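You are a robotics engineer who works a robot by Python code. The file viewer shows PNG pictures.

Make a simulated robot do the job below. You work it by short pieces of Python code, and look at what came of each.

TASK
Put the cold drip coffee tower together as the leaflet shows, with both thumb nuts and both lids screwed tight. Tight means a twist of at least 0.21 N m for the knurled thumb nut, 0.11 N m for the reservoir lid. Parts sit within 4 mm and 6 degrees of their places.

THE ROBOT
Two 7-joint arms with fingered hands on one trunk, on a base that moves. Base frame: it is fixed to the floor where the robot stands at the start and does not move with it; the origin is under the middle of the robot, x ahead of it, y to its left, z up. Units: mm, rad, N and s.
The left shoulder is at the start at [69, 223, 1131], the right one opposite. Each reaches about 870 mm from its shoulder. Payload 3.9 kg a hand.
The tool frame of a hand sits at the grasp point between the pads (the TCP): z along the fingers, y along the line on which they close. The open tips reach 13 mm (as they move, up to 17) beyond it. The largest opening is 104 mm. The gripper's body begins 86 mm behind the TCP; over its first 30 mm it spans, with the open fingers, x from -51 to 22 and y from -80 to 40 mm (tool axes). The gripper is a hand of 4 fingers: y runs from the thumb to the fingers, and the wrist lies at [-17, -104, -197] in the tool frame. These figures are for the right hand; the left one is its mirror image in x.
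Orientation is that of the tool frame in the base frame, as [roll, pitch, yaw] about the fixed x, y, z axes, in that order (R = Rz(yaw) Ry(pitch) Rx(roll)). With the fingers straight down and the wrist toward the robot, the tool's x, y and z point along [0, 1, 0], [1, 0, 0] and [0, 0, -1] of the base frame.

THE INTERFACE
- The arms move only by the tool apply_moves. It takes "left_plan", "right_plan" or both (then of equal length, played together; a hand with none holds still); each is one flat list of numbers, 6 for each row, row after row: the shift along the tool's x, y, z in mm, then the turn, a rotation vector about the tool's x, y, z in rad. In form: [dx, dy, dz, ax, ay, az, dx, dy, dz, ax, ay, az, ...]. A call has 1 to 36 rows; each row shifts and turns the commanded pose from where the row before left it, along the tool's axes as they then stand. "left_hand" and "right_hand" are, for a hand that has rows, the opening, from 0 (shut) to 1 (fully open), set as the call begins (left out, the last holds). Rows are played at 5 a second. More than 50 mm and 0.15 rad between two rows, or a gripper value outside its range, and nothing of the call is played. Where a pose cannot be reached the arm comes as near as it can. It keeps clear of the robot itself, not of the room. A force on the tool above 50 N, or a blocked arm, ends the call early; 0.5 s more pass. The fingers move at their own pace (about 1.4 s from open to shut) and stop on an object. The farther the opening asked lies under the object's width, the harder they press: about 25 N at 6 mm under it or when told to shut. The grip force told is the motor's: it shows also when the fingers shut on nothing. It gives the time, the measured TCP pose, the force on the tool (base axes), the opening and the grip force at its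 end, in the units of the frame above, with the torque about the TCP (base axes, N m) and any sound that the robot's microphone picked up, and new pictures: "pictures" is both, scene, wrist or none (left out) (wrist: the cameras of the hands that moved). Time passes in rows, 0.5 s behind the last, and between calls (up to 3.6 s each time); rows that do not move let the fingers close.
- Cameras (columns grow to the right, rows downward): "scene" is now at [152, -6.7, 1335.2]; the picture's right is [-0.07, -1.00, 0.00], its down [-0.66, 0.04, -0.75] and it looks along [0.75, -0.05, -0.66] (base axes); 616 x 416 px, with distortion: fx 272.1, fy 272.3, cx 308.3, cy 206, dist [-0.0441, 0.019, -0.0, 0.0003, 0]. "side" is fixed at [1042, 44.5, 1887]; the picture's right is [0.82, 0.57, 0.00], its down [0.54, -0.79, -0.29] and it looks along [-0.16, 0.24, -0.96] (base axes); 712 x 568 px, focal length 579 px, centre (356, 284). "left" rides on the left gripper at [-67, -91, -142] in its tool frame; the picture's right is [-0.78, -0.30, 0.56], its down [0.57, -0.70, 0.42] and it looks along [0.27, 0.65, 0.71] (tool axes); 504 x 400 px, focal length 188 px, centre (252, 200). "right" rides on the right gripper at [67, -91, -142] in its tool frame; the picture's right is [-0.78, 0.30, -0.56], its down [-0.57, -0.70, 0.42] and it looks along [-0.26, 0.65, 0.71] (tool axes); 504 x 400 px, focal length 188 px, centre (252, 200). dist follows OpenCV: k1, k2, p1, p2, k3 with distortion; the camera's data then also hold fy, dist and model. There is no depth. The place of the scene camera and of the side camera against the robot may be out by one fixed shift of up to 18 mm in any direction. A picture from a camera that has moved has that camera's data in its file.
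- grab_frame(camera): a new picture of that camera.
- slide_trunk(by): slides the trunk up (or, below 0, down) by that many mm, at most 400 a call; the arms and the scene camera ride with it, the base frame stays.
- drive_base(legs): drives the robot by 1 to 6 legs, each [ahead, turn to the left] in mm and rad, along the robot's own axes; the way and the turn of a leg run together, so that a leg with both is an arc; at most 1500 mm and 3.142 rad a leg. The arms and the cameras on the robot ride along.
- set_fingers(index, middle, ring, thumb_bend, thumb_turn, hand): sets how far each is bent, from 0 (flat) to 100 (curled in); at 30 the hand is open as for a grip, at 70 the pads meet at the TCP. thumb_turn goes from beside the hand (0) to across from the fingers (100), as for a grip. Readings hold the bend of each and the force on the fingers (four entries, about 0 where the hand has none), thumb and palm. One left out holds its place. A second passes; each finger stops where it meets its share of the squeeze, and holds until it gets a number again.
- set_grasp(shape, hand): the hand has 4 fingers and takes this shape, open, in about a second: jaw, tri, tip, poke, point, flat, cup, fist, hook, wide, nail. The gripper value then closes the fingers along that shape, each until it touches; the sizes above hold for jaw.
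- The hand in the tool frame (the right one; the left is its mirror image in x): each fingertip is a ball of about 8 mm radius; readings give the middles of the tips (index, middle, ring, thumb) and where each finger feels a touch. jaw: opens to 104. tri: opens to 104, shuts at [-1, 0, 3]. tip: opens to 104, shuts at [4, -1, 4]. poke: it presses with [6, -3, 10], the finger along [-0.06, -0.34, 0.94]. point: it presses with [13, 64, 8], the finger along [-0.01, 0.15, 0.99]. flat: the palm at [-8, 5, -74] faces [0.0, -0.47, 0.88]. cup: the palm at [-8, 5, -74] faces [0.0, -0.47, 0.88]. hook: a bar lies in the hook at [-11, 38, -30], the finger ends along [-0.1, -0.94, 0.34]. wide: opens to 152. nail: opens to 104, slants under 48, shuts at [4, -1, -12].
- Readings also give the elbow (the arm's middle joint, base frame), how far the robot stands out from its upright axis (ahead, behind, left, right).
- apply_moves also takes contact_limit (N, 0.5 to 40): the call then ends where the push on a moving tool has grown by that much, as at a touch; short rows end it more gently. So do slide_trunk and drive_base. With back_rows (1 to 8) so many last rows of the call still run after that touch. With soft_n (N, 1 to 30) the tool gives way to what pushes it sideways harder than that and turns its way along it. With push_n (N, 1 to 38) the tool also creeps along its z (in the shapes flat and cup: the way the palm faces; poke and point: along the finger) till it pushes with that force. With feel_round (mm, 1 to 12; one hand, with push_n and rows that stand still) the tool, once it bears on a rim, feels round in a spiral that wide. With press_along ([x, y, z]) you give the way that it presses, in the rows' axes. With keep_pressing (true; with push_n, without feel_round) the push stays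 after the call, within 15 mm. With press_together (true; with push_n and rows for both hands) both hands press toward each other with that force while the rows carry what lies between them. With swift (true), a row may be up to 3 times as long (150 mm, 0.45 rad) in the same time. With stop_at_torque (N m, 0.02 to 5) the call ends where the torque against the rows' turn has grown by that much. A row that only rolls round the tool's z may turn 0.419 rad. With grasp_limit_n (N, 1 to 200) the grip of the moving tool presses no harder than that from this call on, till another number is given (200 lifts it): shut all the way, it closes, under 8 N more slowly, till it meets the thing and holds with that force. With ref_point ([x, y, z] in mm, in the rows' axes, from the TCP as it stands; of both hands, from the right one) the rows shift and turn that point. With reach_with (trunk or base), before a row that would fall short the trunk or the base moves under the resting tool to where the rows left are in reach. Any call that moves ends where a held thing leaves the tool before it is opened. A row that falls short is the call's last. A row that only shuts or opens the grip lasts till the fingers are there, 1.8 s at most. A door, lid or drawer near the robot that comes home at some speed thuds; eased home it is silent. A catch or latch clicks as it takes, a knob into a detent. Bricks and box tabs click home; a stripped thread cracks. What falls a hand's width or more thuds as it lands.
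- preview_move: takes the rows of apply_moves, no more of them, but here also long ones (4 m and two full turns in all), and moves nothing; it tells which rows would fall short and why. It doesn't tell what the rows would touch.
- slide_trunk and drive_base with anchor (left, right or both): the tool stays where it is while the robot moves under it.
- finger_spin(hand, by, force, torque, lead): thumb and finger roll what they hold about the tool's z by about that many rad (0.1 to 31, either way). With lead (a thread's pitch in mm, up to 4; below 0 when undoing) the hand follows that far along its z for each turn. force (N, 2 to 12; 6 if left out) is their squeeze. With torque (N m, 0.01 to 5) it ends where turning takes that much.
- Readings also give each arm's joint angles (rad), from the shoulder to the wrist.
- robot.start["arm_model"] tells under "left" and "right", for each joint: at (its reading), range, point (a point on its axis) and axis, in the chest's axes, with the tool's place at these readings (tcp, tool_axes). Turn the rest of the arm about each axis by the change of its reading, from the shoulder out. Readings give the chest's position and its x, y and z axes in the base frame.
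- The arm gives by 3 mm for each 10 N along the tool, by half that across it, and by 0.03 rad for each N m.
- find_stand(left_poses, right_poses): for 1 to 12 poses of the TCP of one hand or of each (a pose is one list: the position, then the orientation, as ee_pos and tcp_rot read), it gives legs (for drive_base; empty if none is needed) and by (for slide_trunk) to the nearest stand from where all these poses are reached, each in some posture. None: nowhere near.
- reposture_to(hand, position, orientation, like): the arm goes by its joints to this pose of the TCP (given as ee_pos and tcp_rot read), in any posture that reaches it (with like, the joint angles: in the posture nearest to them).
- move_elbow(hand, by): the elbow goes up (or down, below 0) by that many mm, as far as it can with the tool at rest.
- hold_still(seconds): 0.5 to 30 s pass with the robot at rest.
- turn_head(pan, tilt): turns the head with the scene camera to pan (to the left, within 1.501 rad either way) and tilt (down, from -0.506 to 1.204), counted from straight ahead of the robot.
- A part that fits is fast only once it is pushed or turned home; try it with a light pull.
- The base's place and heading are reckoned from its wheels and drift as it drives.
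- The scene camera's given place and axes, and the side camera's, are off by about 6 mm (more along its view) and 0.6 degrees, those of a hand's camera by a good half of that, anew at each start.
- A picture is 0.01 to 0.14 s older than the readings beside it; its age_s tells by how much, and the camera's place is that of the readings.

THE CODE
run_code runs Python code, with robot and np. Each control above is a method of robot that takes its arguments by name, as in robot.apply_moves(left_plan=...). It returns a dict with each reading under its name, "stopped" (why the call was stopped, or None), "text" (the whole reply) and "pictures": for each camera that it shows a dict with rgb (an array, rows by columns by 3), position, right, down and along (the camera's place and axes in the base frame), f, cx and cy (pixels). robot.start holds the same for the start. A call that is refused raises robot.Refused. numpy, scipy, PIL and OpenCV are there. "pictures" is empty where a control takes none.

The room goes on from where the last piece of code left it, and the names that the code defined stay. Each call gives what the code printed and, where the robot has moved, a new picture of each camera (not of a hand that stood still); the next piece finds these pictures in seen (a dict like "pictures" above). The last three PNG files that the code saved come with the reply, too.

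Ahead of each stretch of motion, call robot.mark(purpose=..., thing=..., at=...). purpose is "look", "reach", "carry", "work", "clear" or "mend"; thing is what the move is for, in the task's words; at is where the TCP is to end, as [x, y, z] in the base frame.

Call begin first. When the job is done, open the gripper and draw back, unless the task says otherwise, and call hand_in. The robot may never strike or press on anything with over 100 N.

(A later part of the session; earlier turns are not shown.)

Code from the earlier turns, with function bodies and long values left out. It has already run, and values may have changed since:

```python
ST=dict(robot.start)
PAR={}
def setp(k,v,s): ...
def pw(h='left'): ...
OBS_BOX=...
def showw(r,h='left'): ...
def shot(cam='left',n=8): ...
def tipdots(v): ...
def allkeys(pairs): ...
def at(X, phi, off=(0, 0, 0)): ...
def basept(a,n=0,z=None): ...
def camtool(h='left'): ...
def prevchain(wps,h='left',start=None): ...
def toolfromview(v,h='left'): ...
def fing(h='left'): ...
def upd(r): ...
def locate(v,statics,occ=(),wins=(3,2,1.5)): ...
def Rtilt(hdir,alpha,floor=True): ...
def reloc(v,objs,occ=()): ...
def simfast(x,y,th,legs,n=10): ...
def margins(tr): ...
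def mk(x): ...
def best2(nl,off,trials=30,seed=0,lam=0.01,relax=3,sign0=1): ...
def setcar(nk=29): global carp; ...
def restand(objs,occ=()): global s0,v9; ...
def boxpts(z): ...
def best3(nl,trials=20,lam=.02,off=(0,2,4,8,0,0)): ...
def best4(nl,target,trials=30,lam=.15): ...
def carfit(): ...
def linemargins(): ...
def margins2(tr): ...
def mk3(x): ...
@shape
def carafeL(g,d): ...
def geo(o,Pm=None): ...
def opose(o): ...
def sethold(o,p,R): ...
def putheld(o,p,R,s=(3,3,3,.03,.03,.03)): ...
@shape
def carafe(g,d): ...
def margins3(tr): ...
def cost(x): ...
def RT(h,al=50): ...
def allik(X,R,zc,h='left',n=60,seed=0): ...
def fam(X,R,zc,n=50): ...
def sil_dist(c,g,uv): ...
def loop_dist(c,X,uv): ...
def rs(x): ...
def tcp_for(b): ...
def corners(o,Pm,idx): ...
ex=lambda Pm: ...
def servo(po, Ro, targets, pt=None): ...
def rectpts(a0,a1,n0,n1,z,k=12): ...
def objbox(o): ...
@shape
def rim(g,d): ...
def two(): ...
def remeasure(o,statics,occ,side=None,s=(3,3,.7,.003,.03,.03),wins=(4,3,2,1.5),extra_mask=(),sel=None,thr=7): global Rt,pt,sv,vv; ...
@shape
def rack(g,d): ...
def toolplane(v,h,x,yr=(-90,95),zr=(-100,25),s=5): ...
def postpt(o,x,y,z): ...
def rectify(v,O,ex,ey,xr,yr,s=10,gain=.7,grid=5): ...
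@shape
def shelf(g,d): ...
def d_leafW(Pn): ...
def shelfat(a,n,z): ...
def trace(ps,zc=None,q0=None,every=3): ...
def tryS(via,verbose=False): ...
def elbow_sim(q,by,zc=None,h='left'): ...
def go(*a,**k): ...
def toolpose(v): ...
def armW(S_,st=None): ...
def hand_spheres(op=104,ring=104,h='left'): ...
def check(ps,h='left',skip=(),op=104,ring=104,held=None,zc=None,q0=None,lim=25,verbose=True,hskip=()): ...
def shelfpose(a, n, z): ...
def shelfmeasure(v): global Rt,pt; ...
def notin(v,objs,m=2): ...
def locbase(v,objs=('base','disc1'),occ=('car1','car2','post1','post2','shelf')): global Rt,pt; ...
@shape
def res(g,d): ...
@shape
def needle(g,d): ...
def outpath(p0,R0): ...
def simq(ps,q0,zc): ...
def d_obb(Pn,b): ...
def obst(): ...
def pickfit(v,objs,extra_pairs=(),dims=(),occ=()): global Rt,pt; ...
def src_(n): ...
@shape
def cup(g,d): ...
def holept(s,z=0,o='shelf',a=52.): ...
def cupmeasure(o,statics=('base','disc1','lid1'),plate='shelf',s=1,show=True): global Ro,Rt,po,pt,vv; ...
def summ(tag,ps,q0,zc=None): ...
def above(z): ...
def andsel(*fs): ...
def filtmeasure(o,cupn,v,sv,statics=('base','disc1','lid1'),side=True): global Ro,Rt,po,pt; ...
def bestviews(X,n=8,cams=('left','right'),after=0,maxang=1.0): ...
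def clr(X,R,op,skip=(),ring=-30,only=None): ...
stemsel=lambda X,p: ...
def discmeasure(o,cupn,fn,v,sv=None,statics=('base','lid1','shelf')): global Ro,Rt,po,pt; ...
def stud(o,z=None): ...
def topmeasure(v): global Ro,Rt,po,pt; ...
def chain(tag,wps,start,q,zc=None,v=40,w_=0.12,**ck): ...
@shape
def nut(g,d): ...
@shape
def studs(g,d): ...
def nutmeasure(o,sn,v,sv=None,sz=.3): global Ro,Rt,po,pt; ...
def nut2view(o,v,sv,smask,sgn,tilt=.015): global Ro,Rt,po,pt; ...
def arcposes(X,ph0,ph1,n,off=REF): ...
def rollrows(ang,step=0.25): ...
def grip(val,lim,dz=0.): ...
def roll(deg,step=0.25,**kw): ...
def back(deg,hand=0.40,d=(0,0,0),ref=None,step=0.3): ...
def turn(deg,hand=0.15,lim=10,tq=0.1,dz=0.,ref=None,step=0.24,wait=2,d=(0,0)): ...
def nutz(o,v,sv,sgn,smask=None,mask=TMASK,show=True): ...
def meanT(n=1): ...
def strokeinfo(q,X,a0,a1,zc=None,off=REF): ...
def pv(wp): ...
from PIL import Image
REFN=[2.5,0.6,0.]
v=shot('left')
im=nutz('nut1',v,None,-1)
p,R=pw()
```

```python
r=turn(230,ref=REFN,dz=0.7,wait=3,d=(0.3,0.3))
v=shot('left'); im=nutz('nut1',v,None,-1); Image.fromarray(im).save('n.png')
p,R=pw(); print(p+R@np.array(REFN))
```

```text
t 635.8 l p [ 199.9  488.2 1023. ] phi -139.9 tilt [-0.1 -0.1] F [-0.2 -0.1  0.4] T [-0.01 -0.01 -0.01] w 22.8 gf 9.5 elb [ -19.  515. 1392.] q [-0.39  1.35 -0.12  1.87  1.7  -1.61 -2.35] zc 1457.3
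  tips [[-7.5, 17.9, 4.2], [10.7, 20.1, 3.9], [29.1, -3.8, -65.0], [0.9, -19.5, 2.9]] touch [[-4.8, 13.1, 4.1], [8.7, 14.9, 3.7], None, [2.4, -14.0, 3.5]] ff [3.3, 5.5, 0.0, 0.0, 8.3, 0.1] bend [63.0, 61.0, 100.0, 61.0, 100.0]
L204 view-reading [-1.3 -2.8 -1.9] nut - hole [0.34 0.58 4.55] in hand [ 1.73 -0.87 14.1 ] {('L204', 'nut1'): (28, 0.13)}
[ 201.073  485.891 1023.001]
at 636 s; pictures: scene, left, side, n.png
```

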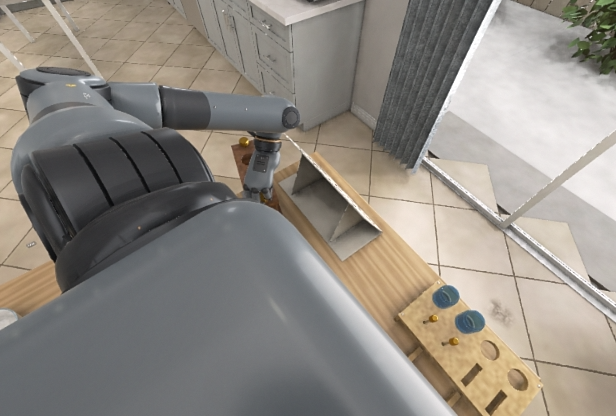

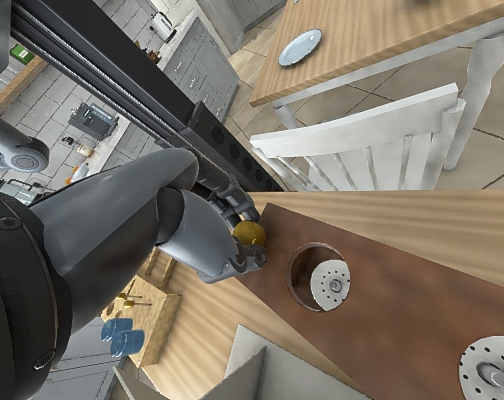

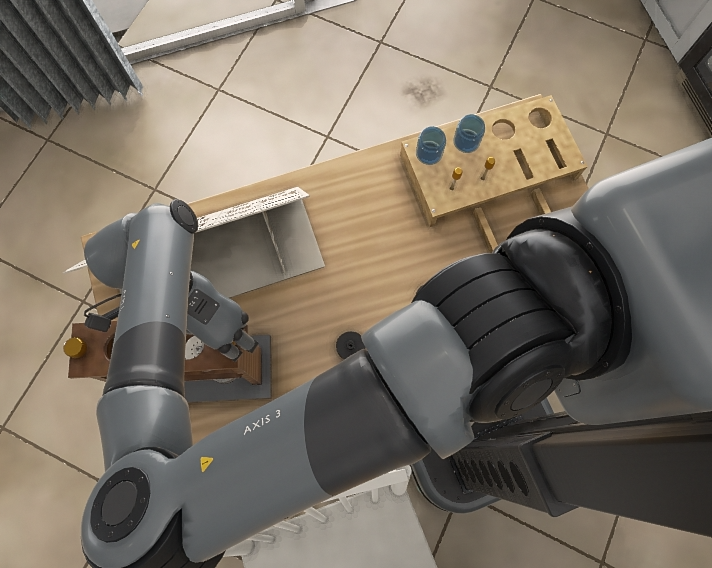

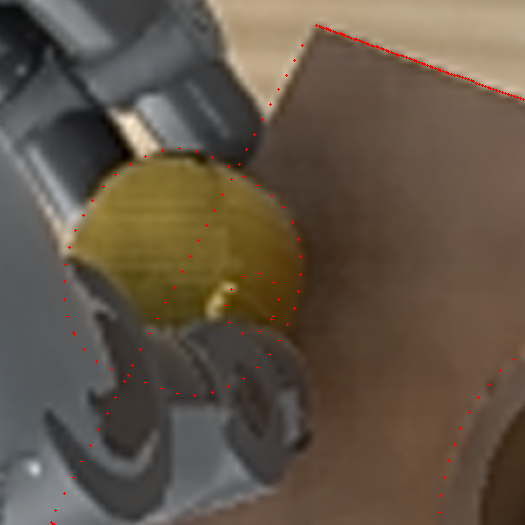

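```python
r=upd(robot.apply_moves(left_plan=[0,0,-0.8,0,0,0]*2+[0.]*18,contact_limit=3.5)); showw(r); fing()
v=shot('left'); im=nutz('nut1',v,None,-1); Image.fromarray(im).save('n.png')
```

```text
t 637.5 l p [ 199.6  488.3 1023.5] phi -139.7 tilt [-0.1 -0. ] F [-0.5 -0.4 -2.1] T [0.01 0.03 0.01] w 22.8 gf 9.7 elb [ -20.  516. 1390.] q [-0.4   1.35 -0.12  1.88  1.7  -1.61 -2.35] zc 1457.2
  tips [[-7.5, 17.9, 4.2], [10.7, 20.1, 3.9], [29.1, -3.8, -65.0], [-0.2, -20.1, 2.4]] touch [[-5.2, 14.1, 3.8], [9.8, 15.3, 4.0], None, [1.6, -13.5, 3.3]] ff [3.6, 5.4, 0.0, 0.1, 8.0, 0.0] bend [62.0, 61.0, 100.0, 61.0, 100.0]
L205 view-reading [-1.1 -2.8 -1.8] nut - hole [0.08 0.58 4.48] in hand [ 1.82 -0.67 14.76] {('L205', 'nut1'): (28, 0.12)}
at 638 s; pictures: scene, side, n.png
```

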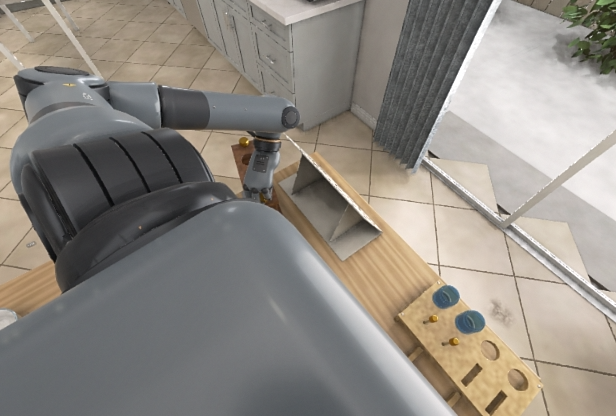

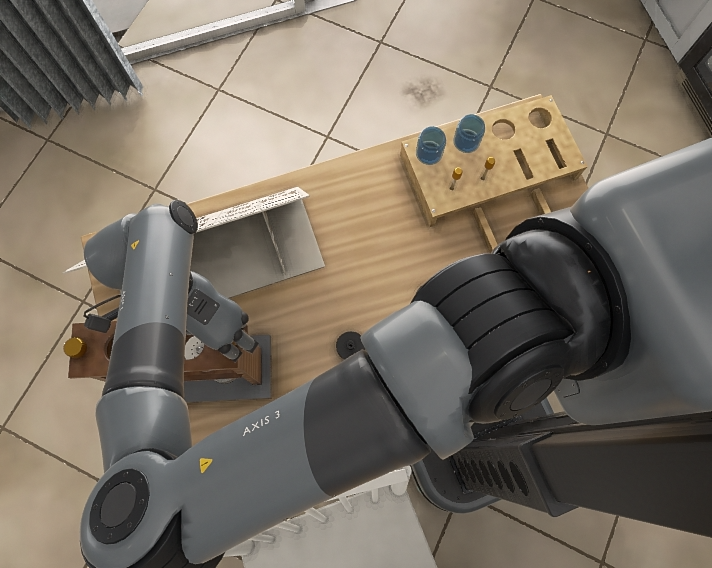

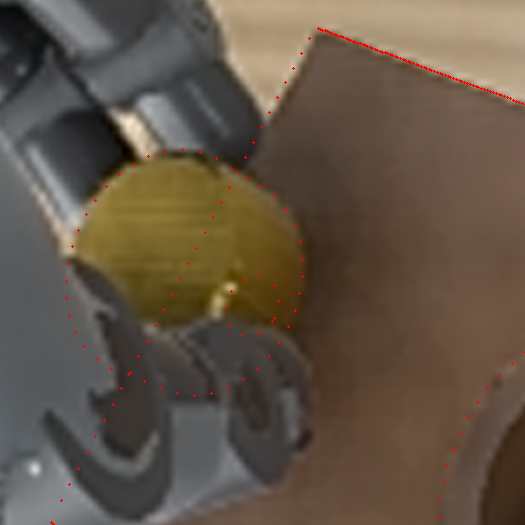

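```python
for k in range(2):
    r=back(260,ref=REFN,d=(0,0,0.0))
    if r['stopped']: break
    r=turn(260,ref=REFN,dz=0.5,wait=3)
    v=shot('left'); im=nutz('nut1',v,None,-1); Image.fromarray(im).save('n.png')
    p,R=pw(); print(p+R@np.array(REFN))
    if r['stopped'] or np.linalg.norm(ST['left_contact_force'])>3.5: break
```

```text
t 642.8 l p [ 202.9  486.5 1025.8] phi 120.4 tilt [ 0.  -0.2] F [-0.1  0.8  0.2] T [-0.01  0.01  0.  ] w 41.4 gf 0.2 elb [ -85.  283. 1197.] q [-0.49  0.21  0.06  2.09 -0.37 -1.85  1.86] zc 1458.9
t 648.6 l p [ 197.6  487.1 1025. ] phi -139.9 tilt [-0.2 -0.1] F [-1.   0.8 -0.5] T [ 0.02 -0.01  0.04] w 22.2 gf 9.5 elb [ -19.  515. 1392.] q [-0.39  1.35 -0.12  1.88  1.7  -1.61 -2.35] zc 1456.8
  tips [[-7.6, 17.6, 4.2], [11.3, 19.9, 3.9], [29.9, -5.4, -63.9], [0.2, -18.5, 3.5]] touch [[-5.2, 13.8, 3.9], [8.7, 14.3, 3.6], None, [0.4, -13.4, 2.9]] ff [3.8, 6.0, 0.1, 0.1, 8.9, 0.1] bend [62.0, 61.0, 100.0, 62.0, 100.0]
L206 view-reading [ 0.7 -1.9 -1.7] nut - hole [-0.14  0.54  4.22] in hand [ 1.5  -0.88 16.56] {('L206', 'nut1'): (28, 0.21)}
[ 198.802  484.804 1024.999]
t 654.5 l p [ 202.5  486.4 1025.6] phi 120.2 tilt [-0.4 -0. ] F [-0.5 -0.1  0.1] T [-0.02  0.02  0.  ] w 41.6 gf 0.0 elb [ -87.  285. 1196.] q [-0.48  0.21  0.06  2.09 -0.37 -1.85  1.86] zc 1457.9
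t 660.2 l p [ 199.4  488.6 1023.1] phi -139.7 tilt [ 0.  -0.2] F [0.  2.  0.3] T [0.02 0.01 0.04] w 23.9 gf 10.7 elb [ -18.  513. 1393.] q [-0.39  1.35 -0.12  1.87  1.71 -1.6  -2.36] zc 1458.2
  tips [[-7.6, 17.1, 2.6], [11.1, 19.2, 3.9], [30.0, -3.4, -64.7], [0.8, -20.0, 3.6]] touch [[-4.9, 10.5, 3.5], [9.9, 13.7, 3.8], None, [1.0, -14.4, 2.5]] ff [1.5, 5.2, 0.1, 0.0, 8.7, 0.1] bend [64.0, 61.0, 100.0, 60.0, 100.0]
L207 view-reading [-1.5 -1.6 -1.4] nut - hole [0.77 0.39 1.81] in hand [ 3.75 -0.65 17.43] {('L207', 'nut1'): (26, 0.14)}
[ 200.589  486.294 1023.108]
at 660 s; pictures: scene, side, n.png
```

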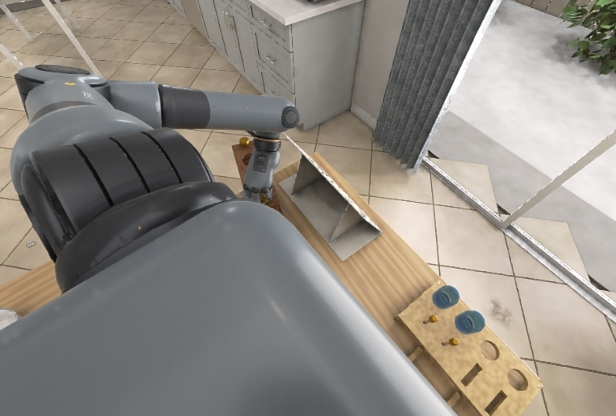

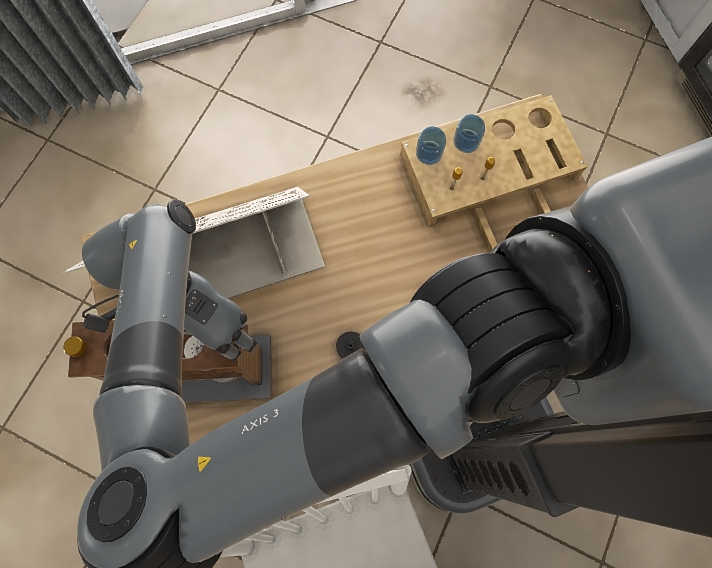

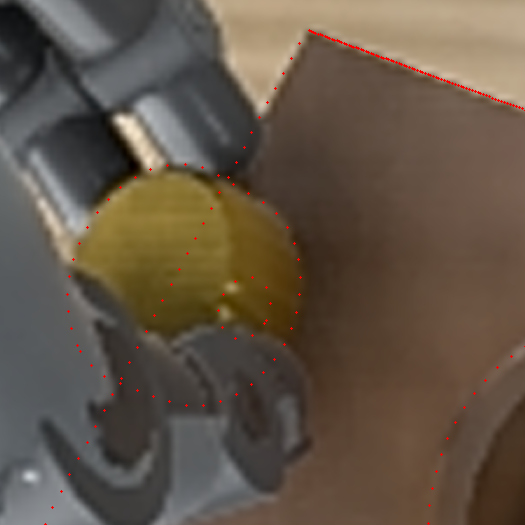

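```python
r=back(260,ref=REFN,d=(0,0,0.0))
v=shot('left'); im=nutz('nut1',v,None,-1); Image.fromarray(im).save('n0.png')
r=turn(260,ref=REFN,dz=0.3,wait=4,hand=0.08,lim=18,tq=0.1)
v=shot('left'); im=nutz('nut1',v,None,-1); Image.fromarray(im).save('n.png')
p,R=pw(); print(p+R@np.array(REFN))
```

```text
t 665.5 l p [ 202.5  486.2 1024.8] phi 120.5 tilt [-0.1 -0. ] F [ 0.8 -0.1  0.6] T [-0.01 -0.01  0.  ] w 41.4 gf 0.1 elb [ -88.  289. 1199.] q [-0.49  0.22  0.05  2.09 -0.36 -1.85  1.87] zc 1459.1
L208 view-reading [-0.3 -1.6 -2.2] nut - hole [0.61 0.42 2.62] in hand [ 1.48  0.51 17.49] {('L208', 'nut1'): (26, 0.1)}
t 671.7 l p [ 200.   488.7 1023.7] phi -139.8 tilt [ 0.  -0.4] F [-0.7  0.9  0.3] T [-0.02  0.02  0.03] w 19.9 gf 18.5 elb [ -14.  513. 1389.] q [-0.39  1.34 -0.12  1.87  1.7  -1.61 -2.36] zc 1458.3
  tips [[-8.2, 16.6, 4.2], [11.0, 18.1, 5.1], [29.8, -5.1, -64.4], [0.6, -19.9, 1.9]] touch [[-4.9, 12.8, 3.3], [9.0, 14.0, 4.7], None, [1.3, -14.3, 2.1]] ff [8.1, 10.9, 0.0, 0.1, 17.3, 0.0] bend [63.0, 62.0, 100.0, 61.0, 100.0]
L209 view-reading [-1.4 -2.5 -2.1] nut - hole [0.4  0.71 1.15] in hand [ 2.28 -0.46 17.93] {('L209', 'nut1'): (28, 0.2)}
[ 201.198  486.445 1023.715]
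at 672 s; pictures: scene, left, side, n0.png, n.png
```

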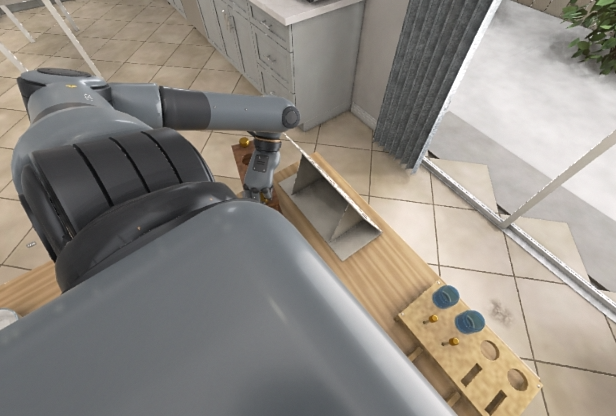

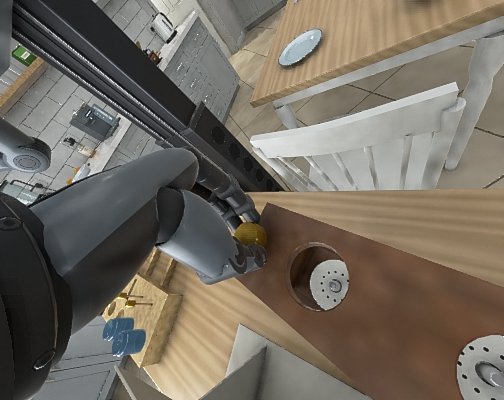

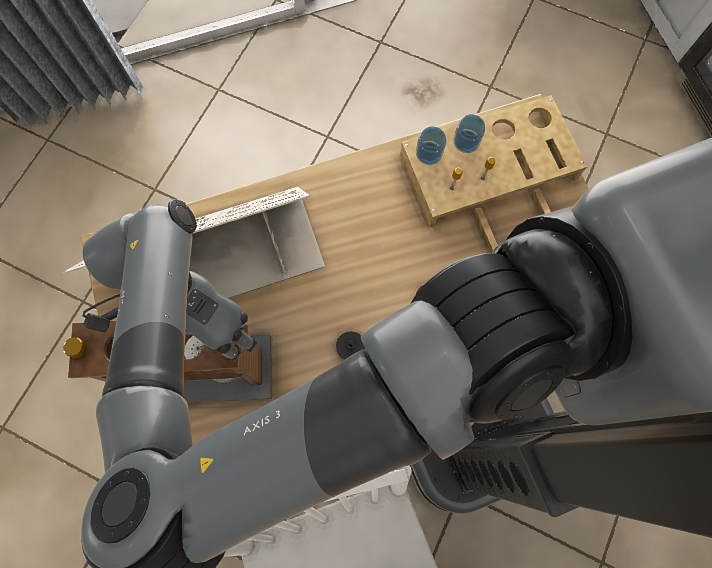

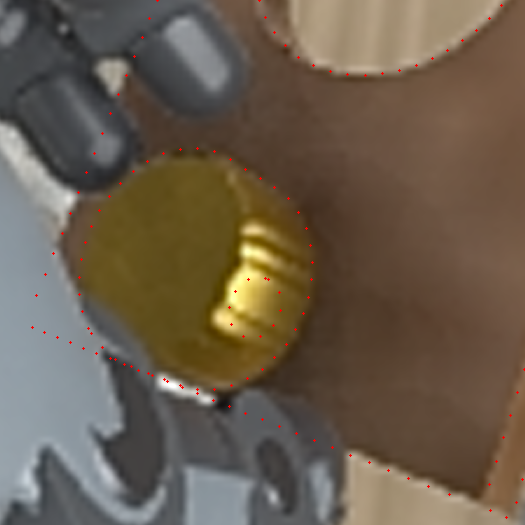

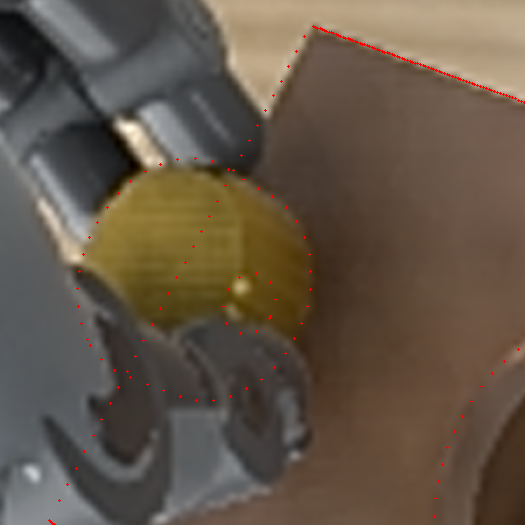

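```python
r=back(260,ref=REFN,d=(0,0,0.0))
r=turn(260,ref=REFN,dz=0.3,wait=4,hand=0.08,lim=18,tq=0.1)
v=shot('left'); im=nutz('nut1',v,None,-1); Image.fromarray(im).save('n.png')
p,R=pw(); print(p+R@np.array(REFN))
```

```text
t 677.0 l p [ 202.1  484.8 1024.1] phi 120.2 tilt [ 0.1 -0.1] F [-0.4  0.7 -0.1] T [ 0.02 -0.02 -0.01] w 43.0 gf 0.1 elb [ -87.  287. 1195.] q [-0.49  0.22  0.05  2.09 -0.36 -1.85  1.87] zc 1458.0
t 683.1 l p [ 200.6  487.2 1023. ] phi -139.6 tilt [-0.3 -0.2] F [-1.4  1.   0.6] T [0.01 0.01 0.04] w 23.4 gf 12.1 elb [ -20.  515. 1389.] q [-0.38  1.33 -0.13  1.86  1.7  -1.62 -2.35] zc 1457.7
  tips [[-8.1, 18.5, 3.2], [12.2, 20.1, 4.1], [30.4, -4.4, -64.3], [0.0, -18.3, 1.4]] touch [[-6.1, 12.8, 2.9], [9.9, 15.0, 4.0], None, [2.1, -13.7, 2.3]] ff [5.3, 9.8, 0.0, 0.0, 14.9, 0.0] bend [63.0, 61.0, 100.0, 61.0, 100.0]
L210 view-reading [-1.9 -1.  -1.9] nut - hole [0.2  0.47 1.4 ] in hand [ 2.3  -0.31 17.22] {('L210', 'nut1'): (27, 0.2)}
[ 201.728  484.884 1023.004]
at 683 s; pictures: scene, left, side, n.png
```

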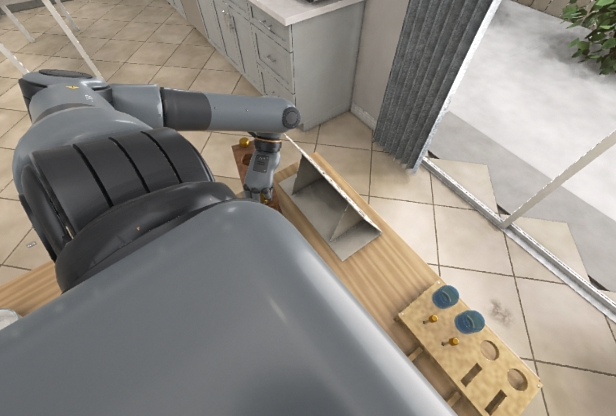

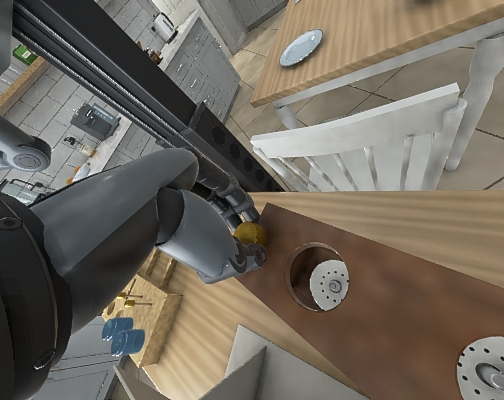

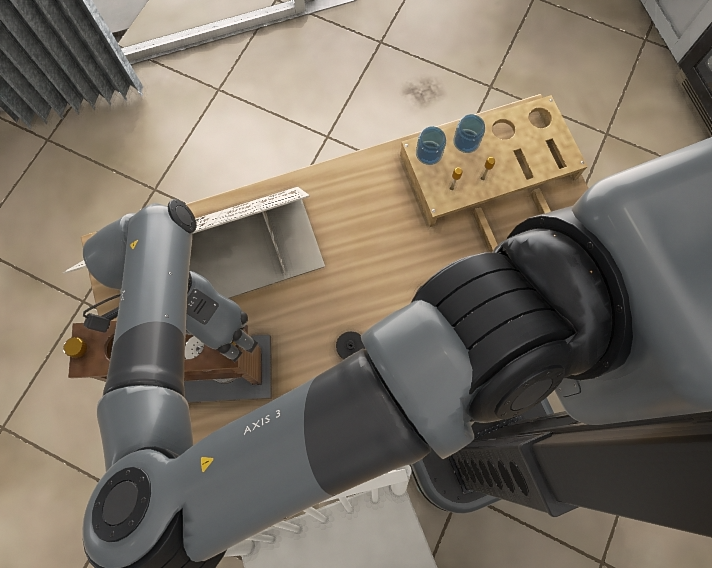

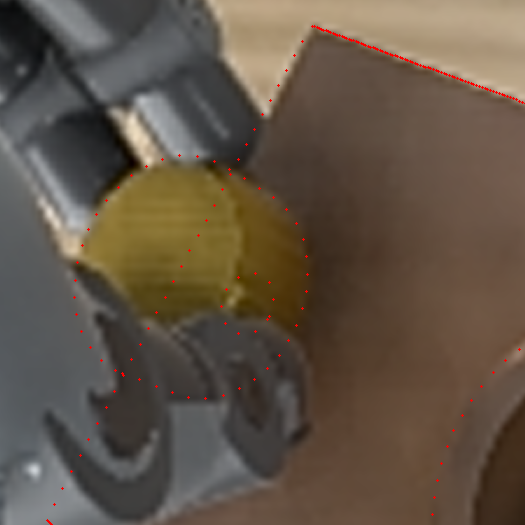

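```python
r=back(240,ref=REFN,d=(0,0,-0.3))
rows=[0.]*6*8+[x for _ in range(24) for x in(0.,0.,0.,0.,0.,0.1)]
r=upd(robot.apply_moves(left_plan=rows,left_hand=0.0,grasp_limit_n=200,stop_at_torque=0.26,ref_point=list(REFN))); showw(r); fing()
v=shot('left'); im=nutz('nut1',v,None,-1); Image.fromarray(im).save('n.png')
```

```text
t 687.8 l p [ 203.1  486.  1023.9] phi 100.5 tilt [-0.2 -0.1] F [ 0.3 -0.3  0.1] T [0.03 0.02 0.03] w 42.4 gf 0.0 elb [-128.  281. 1216.] q [-0.62  0.23  0.03  2.17 -0.39 -1.6   1.62] zc 1458.7
t 695.3 l p [ 199.2  482.3 1023.1] phi -3.4 tilt [0.1 0.1] F [ 0.  -2.8  0.3] T [-0.02 -0.07  0.22] w 19.9 gf 25.2 elb [-188.  430. 1414.] q [-1.15  0.96  0.23  2.22  0.9  -0.38 -0.04] zc 1459.2
   > stopped in row 27 (left hand): the torque grew by the amount asked; the commanded pose is now the measured one
  tips [[-7.5, 17.0, 4.1], [11.2, 18.1, 4.4], [30.3, -4.9, -65.4], [-1.1, -18.7, 2.0]] touch [[-4.7, 13.3, 3.9], [9.4, 14.5, 3.7], None, [0.2, -14.1, 2.0]] ff [10.1, 17.6, 0.0, 0.1, 25.4, 0.1] bend [63.0, 62.0, 100.0, 61.0, 100.0]
L211 view-reading [ 0.7 -0.3 -1.5] nut - hole [-0.81 -0.32  1.17] in hand [ 1.49 -0.81 17.95] {('L211', 'nut1'): (29, 0.31)}
at 695 s; pictures: scene, left, side, n.png
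```

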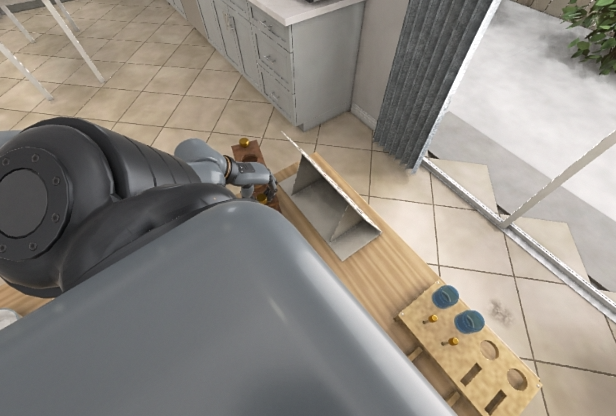

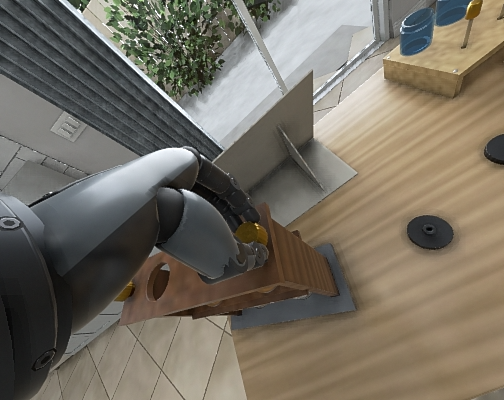

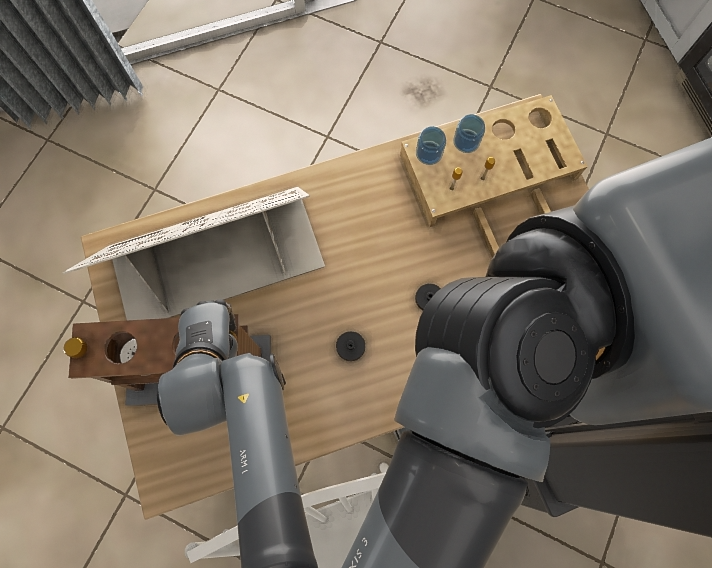

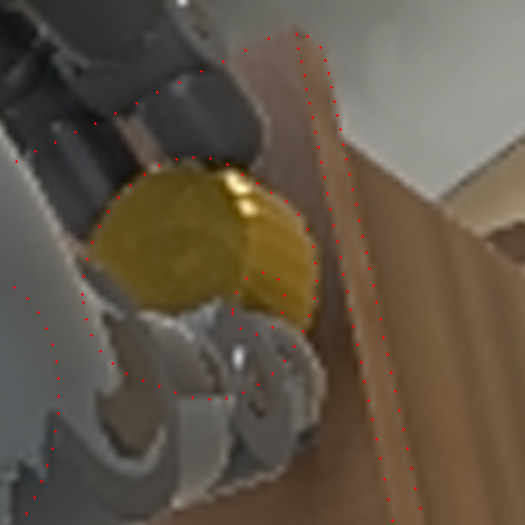

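```python
rows=[x for _ in range(3) for x in(-0.25,0.,0.,0.,0.,0.04)]+[0.]*24
r=upd(robot.apply_moves(left_plan=rows,stop_at_torque=0.12,ref_point=list(REFN))); showw(r); fing()
```

```text
t 697.9 l p [ 198.9  482.  1023. ] phi -9.3 tilt [0.4 0.2] F [-1.2 -0.7  0.8] T [ 0.02 -0.03  0.29] w 19.1 gf 25.1 elb [-182.  439. 1418.] q [-1.16  1.    0.28  2.21  1.14 -0.39 -0.29] zc 1457.5
   > stopped in row 5 (left hand): the torque grew by the amount asked; the commanded pose is now the measured one
  tips [[-7.5, 17.0, 4.1], [11.2, 18.1, 4.4], [30.3, -4.9, -65.4], [2.5, -20.1, 2.6]] touch [[-4.3, 12.7, 3.1], [9.3, 14.0, 3.5], None, [3.2, -14.2, 3.1]] ff [10.3, 18.2, 0.0, 0.1, 26.0, 0.0] bend [64.0, 62.0, 100.0, 61.0, 100.0]
at 698 s; pictures: scene, left, side
```

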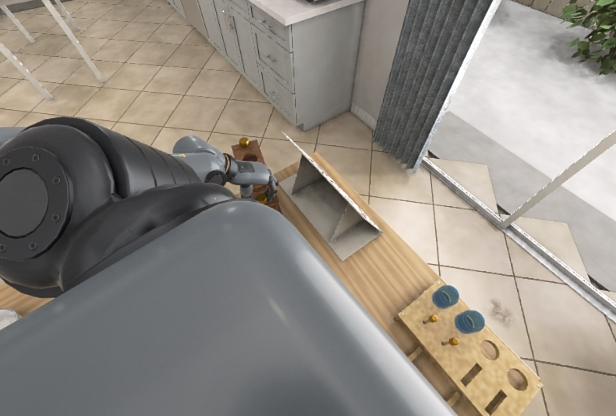

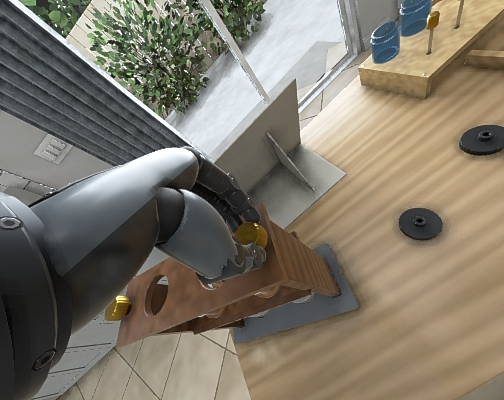

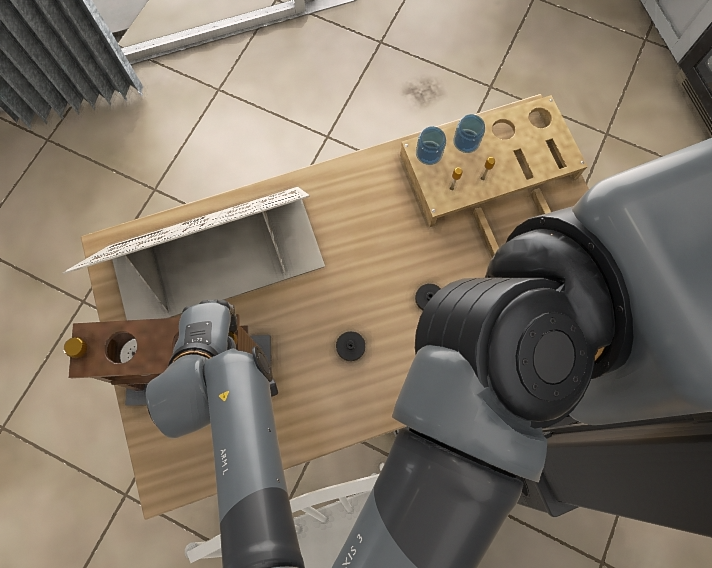

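```python
setp('o_nut1',np.r_[holept(-1,o='top',a=113.5)[:2],1003.],[.7,.7,.7])
import os,types
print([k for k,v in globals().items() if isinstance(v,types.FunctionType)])
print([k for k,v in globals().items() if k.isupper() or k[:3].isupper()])
print({k:np.round(v,1).tolist() for k,v in PAR.items() if any(s in k for s in('res','lid','nd','needle','rack')) and not k.startswith('v_')})
print(sorted(os.listdir('.'))[:200])
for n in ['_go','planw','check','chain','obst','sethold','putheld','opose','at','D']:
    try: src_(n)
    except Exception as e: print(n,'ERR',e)
```

```text
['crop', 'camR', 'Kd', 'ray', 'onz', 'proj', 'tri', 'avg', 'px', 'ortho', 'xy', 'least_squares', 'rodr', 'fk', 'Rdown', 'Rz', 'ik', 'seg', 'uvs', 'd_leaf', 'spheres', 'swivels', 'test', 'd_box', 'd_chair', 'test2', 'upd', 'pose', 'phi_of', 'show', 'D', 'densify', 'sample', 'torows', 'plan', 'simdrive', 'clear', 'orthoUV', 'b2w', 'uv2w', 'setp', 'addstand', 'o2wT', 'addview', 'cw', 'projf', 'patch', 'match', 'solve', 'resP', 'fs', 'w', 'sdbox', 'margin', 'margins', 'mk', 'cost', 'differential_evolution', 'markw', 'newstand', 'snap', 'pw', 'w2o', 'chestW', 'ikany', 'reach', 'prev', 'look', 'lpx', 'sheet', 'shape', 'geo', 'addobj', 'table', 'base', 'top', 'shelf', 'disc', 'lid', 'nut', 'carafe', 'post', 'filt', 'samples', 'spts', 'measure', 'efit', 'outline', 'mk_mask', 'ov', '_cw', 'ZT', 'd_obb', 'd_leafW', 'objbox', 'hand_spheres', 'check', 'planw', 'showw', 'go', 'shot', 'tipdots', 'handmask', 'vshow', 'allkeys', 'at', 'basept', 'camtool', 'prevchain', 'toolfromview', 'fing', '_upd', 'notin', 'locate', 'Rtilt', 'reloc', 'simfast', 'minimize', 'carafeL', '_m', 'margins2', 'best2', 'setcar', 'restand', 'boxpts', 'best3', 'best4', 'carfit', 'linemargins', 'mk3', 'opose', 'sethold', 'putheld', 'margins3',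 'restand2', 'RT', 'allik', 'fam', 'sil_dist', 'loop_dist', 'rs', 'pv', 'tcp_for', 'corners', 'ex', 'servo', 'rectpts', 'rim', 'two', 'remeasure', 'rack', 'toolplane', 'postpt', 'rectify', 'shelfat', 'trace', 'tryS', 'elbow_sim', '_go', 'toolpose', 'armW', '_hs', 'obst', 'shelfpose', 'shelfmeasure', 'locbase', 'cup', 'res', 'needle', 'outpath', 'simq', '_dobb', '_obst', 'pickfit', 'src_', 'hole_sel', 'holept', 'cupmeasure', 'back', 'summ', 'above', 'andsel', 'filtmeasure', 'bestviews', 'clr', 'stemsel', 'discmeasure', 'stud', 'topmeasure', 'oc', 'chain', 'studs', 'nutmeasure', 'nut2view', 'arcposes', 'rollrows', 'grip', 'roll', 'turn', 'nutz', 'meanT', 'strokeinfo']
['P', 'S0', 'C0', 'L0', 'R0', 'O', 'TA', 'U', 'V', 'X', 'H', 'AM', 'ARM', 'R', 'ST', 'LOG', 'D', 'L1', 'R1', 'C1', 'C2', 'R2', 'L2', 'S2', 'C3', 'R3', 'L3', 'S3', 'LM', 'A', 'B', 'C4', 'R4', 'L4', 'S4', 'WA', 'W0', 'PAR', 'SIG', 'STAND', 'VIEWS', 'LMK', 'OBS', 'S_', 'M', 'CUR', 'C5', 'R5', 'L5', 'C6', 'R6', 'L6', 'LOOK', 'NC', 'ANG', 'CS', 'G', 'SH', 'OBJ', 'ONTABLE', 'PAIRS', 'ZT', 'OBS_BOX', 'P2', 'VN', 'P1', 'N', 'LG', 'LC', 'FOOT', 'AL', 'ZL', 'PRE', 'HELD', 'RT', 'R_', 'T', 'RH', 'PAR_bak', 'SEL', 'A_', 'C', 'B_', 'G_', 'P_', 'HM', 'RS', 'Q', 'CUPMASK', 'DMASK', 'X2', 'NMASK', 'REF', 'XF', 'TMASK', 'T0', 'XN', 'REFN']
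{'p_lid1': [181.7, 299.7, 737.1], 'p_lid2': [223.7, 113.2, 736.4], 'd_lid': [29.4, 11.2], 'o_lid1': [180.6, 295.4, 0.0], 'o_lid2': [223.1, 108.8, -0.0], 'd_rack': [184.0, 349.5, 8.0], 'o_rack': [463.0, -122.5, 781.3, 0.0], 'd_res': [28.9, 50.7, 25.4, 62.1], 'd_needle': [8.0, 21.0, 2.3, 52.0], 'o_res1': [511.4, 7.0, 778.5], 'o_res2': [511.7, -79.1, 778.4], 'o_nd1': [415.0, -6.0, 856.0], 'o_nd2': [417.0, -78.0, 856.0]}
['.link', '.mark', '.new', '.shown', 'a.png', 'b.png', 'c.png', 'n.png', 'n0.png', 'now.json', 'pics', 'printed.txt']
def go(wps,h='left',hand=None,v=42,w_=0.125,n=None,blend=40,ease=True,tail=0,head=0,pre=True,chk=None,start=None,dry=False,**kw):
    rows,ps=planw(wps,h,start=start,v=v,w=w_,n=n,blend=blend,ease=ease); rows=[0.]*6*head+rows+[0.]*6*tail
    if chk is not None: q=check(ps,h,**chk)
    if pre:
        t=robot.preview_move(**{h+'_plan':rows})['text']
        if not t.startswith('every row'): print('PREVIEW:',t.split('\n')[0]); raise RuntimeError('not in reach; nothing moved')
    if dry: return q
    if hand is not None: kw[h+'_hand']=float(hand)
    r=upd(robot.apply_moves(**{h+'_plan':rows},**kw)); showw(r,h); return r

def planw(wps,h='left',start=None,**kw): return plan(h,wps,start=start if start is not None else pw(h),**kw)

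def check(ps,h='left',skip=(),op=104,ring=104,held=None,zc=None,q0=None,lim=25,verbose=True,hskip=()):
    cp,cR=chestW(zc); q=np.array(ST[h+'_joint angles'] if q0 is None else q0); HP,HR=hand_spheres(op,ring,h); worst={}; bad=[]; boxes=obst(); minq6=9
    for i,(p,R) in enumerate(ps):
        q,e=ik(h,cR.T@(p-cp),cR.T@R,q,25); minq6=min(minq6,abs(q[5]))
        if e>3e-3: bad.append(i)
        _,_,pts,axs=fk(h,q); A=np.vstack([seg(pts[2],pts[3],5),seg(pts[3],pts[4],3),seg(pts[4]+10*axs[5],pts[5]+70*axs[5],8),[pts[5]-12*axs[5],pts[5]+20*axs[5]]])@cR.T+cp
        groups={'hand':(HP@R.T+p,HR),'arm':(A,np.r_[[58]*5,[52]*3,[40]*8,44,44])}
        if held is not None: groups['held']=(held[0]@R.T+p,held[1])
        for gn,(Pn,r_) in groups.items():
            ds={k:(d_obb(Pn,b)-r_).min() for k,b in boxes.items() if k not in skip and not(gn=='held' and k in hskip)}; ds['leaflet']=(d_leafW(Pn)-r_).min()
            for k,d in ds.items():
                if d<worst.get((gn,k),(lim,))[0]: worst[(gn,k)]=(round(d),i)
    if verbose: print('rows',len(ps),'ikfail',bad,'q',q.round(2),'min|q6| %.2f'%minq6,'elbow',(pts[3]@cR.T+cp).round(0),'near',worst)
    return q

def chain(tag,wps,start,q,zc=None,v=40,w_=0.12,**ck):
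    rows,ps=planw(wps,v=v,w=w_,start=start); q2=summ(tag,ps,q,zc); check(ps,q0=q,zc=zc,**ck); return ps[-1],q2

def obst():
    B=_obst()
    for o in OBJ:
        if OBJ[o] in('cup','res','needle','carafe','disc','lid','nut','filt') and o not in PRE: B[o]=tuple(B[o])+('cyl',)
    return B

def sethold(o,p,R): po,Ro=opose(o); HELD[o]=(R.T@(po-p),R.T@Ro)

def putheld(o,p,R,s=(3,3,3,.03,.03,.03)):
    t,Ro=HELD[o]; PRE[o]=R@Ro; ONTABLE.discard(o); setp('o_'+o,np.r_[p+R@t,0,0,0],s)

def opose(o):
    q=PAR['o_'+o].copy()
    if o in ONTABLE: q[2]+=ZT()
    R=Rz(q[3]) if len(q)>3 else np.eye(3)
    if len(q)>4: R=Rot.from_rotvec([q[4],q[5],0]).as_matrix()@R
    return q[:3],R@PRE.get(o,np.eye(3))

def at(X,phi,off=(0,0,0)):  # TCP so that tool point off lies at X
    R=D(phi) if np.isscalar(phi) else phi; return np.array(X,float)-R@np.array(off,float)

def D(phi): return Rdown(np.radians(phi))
at 698 s; pictures: none, as the robot has not moved
```

```python
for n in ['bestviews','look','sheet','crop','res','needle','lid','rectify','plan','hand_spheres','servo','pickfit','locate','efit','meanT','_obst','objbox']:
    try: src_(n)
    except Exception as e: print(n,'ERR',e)
print(os.listdir('pics')[:5],len(os.listdir('pics')))
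print(OBS_BOX.keys()); print(bestviews(np.array([511.4,7,810])))
```

```text
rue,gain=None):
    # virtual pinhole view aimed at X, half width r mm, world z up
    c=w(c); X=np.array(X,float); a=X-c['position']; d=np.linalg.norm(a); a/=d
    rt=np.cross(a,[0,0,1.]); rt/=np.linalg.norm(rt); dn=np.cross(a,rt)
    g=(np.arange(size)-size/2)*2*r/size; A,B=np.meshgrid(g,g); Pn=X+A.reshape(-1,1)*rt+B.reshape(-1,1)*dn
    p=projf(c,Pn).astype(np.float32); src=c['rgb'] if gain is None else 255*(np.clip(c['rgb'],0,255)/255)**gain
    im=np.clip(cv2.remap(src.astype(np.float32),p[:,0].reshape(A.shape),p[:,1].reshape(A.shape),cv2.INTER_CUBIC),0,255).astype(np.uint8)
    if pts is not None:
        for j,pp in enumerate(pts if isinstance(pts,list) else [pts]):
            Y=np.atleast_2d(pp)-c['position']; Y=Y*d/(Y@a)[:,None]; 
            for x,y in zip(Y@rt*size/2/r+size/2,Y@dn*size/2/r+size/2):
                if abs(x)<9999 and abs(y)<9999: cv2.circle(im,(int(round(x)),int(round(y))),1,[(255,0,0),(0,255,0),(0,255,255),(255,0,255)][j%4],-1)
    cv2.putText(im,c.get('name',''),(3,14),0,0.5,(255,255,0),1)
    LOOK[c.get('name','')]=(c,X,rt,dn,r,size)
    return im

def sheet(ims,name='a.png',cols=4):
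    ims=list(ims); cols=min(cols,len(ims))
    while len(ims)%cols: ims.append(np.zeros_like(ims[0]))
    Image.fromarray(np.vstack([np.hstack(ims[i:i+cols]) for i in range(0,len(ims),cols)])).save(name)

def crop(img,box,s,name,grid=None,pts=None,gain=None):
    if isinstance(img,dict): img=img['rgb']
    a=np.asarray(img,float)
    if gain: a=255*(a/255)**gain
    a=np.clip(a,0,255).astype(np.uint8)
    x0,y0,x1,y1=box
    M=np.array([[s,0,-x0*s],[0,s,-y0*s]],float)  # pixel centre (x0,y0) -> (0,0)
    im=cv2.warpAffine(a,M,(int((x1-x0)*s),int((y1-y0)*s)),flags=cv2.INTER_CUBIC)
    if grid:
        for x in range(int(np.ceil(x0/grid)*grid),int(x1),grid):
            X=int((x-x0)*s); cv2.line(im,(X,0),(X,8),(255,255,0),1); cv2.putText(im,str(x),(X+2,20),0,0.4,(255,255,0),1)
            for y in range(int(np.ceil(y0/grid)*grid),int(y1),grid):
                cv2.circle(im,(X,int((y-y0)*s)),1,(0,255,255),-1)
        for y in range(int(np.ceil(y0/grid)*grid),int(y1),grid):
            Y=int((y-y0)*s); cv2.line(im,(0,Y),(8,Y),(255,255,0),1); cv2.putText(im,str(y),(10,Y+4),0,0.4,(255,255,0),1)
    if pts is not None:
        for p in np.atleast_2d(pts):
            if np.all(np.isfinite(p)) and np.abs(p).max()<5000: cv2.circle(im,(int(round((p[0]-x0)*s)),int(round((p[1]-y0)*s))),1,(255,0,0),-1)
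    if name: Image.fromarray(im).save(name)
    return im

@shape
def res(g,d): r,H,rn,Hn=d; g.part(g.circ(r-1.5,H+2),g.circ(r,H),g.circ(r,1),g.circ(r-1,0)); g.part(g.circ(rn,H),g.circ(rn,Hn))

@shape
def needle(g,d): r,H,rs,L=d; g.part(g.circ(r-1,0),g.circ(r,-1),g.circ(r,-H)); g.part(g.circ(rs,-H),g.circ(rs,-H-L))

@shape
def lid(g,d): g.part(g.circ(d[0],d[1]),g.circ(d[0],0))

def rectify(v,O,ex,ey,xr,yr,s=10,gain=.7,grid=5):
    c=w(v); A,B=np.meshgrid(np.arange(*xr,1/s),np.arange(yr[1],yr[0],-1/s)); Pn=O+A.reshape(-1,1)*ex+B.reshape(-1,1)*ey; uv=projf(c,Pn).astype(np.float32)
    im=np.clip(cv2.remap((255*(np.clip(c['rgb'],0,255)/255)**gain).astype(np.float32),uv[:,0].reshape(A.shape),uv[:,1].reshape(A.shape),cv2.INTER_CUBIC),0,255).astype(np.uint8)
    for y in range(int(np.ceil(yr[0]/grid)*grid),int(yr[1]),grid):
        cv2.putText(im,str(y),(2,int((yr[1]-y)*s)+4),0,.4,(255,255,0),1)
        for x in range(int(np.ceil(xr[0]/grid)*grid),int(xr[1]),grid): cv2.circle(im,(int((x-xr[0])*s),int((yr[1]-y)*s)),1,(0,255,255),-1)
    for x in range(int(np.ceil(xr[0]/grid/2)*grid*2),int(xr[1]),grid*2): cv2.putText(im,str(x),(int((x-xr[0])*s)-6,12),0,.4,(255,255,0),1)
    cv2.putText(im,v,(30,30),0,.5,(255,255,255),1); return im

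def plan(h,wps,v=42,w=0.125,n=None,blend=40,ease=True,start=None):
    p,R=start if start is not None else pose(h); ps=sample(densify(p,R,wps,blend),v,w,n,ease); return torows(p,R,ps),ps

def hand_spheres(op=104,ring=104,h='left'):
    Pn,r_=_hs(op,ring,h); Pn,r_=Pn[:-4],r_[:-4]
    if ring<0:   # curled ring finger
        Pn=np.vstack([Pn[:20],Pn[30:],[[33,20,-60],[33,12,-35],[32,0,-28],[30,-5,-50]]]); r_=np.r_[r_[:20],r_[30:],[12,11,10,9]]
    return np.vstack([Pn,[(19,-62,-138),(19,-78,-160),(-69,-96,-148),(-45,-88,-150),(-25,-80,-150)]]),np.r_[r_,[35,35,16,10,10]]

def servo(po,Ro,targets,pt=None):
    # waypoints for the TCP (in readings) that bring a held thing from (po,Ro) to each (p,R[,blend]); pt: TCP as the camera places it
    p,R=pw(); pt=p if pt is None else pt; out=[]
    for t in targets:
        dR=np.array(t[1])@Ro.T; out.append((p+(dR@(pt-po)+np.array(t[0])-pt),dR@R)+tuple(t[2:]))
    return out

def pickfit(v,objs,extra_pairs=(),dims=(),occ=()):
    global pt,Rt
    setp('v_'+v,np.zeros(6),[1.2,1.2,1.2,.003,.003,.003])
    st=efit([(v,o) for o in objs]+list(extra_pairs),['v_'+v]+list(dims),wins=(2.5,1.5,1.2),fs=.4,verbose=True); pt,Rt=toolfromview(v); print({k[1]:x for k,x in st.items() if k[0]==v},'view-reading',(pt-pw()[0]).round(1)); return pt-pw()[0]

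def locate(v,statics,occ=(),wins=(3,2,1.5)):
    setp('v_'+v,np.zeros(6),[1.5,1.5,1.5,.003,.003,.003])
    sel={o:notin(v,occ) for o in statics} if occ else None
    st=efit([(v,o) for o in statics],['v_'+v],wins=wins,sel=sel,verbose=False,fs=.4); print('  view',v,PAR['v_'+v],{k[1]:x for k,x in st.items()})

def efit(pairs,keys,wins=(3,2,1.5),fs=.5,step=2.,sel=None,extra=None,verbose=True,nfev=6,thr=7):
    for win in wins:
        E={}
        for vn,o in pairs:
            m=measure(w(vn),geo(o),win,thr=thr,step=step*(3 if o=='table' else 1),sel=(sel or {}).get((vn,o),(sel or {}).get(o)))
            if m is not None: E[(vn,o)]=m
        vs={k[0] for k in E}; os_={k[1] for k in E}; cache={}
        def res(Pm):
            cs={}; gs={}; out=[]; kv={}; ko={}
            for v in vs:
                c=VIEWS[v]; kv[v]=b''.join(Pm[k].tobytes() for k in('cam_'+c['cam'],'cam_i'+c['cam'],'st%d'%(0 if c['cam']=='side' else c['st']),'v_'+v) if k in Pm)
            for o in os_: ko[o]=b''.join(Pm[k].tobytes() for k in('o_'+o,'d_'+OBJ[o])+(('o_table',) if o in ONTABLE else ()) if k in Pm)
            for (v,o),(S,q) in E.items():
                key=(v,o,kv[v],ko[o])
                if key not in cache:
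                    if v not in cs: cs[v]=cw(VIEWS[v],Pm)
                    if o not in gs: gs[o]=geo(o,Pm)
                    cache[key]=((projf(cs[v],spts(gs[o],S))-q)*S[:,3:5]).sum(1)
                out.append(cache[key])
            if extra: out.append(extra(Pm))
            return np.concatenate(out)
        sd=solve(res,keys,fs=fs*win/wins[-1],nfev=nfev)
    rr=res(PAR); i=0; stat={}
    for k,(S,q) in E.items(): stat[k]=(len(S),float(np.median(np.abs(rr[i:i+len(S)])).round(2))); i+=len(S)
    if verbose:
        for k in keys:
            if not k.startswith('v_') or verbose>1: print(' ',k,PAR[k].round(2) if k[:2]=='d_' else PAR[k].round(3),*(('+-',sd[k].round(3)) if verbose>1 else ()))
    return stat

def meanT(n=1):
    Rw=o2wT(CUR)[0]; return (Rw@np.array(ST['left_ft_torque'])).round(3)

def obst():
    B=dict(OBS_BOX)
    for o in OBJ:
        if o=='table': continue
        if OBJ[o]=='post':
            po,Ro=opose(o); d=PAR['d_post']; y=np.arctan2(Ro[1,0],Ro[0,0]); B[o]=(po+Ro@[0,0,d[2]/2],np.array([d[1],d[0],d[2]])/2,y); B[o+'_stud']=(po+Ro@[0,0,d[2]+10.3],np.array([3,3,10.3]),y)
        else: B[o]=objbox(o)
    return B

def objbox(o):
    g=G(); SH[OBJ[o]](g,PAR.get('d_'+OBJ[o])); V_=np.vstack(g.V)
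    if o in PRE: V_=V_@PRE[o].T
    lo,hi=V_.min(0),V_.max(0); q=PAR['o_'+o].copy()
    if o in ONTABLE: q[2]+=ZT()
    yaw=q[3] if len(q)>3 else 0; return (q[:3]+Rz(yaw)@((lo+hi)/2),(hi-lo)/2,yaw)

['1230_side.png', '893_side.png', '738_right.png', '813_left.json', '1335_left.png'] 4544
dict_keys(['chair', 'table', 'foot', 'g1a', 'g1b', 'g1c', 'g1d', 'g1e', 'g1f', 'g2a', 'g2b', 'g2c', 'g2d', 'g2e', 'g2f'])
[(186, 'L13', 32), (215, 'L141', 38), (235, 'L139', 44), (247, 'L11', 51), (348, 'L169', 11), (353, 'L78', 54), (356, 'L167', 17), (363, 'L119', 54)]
at 698 s; pictures: none, as the robot has not moved
```

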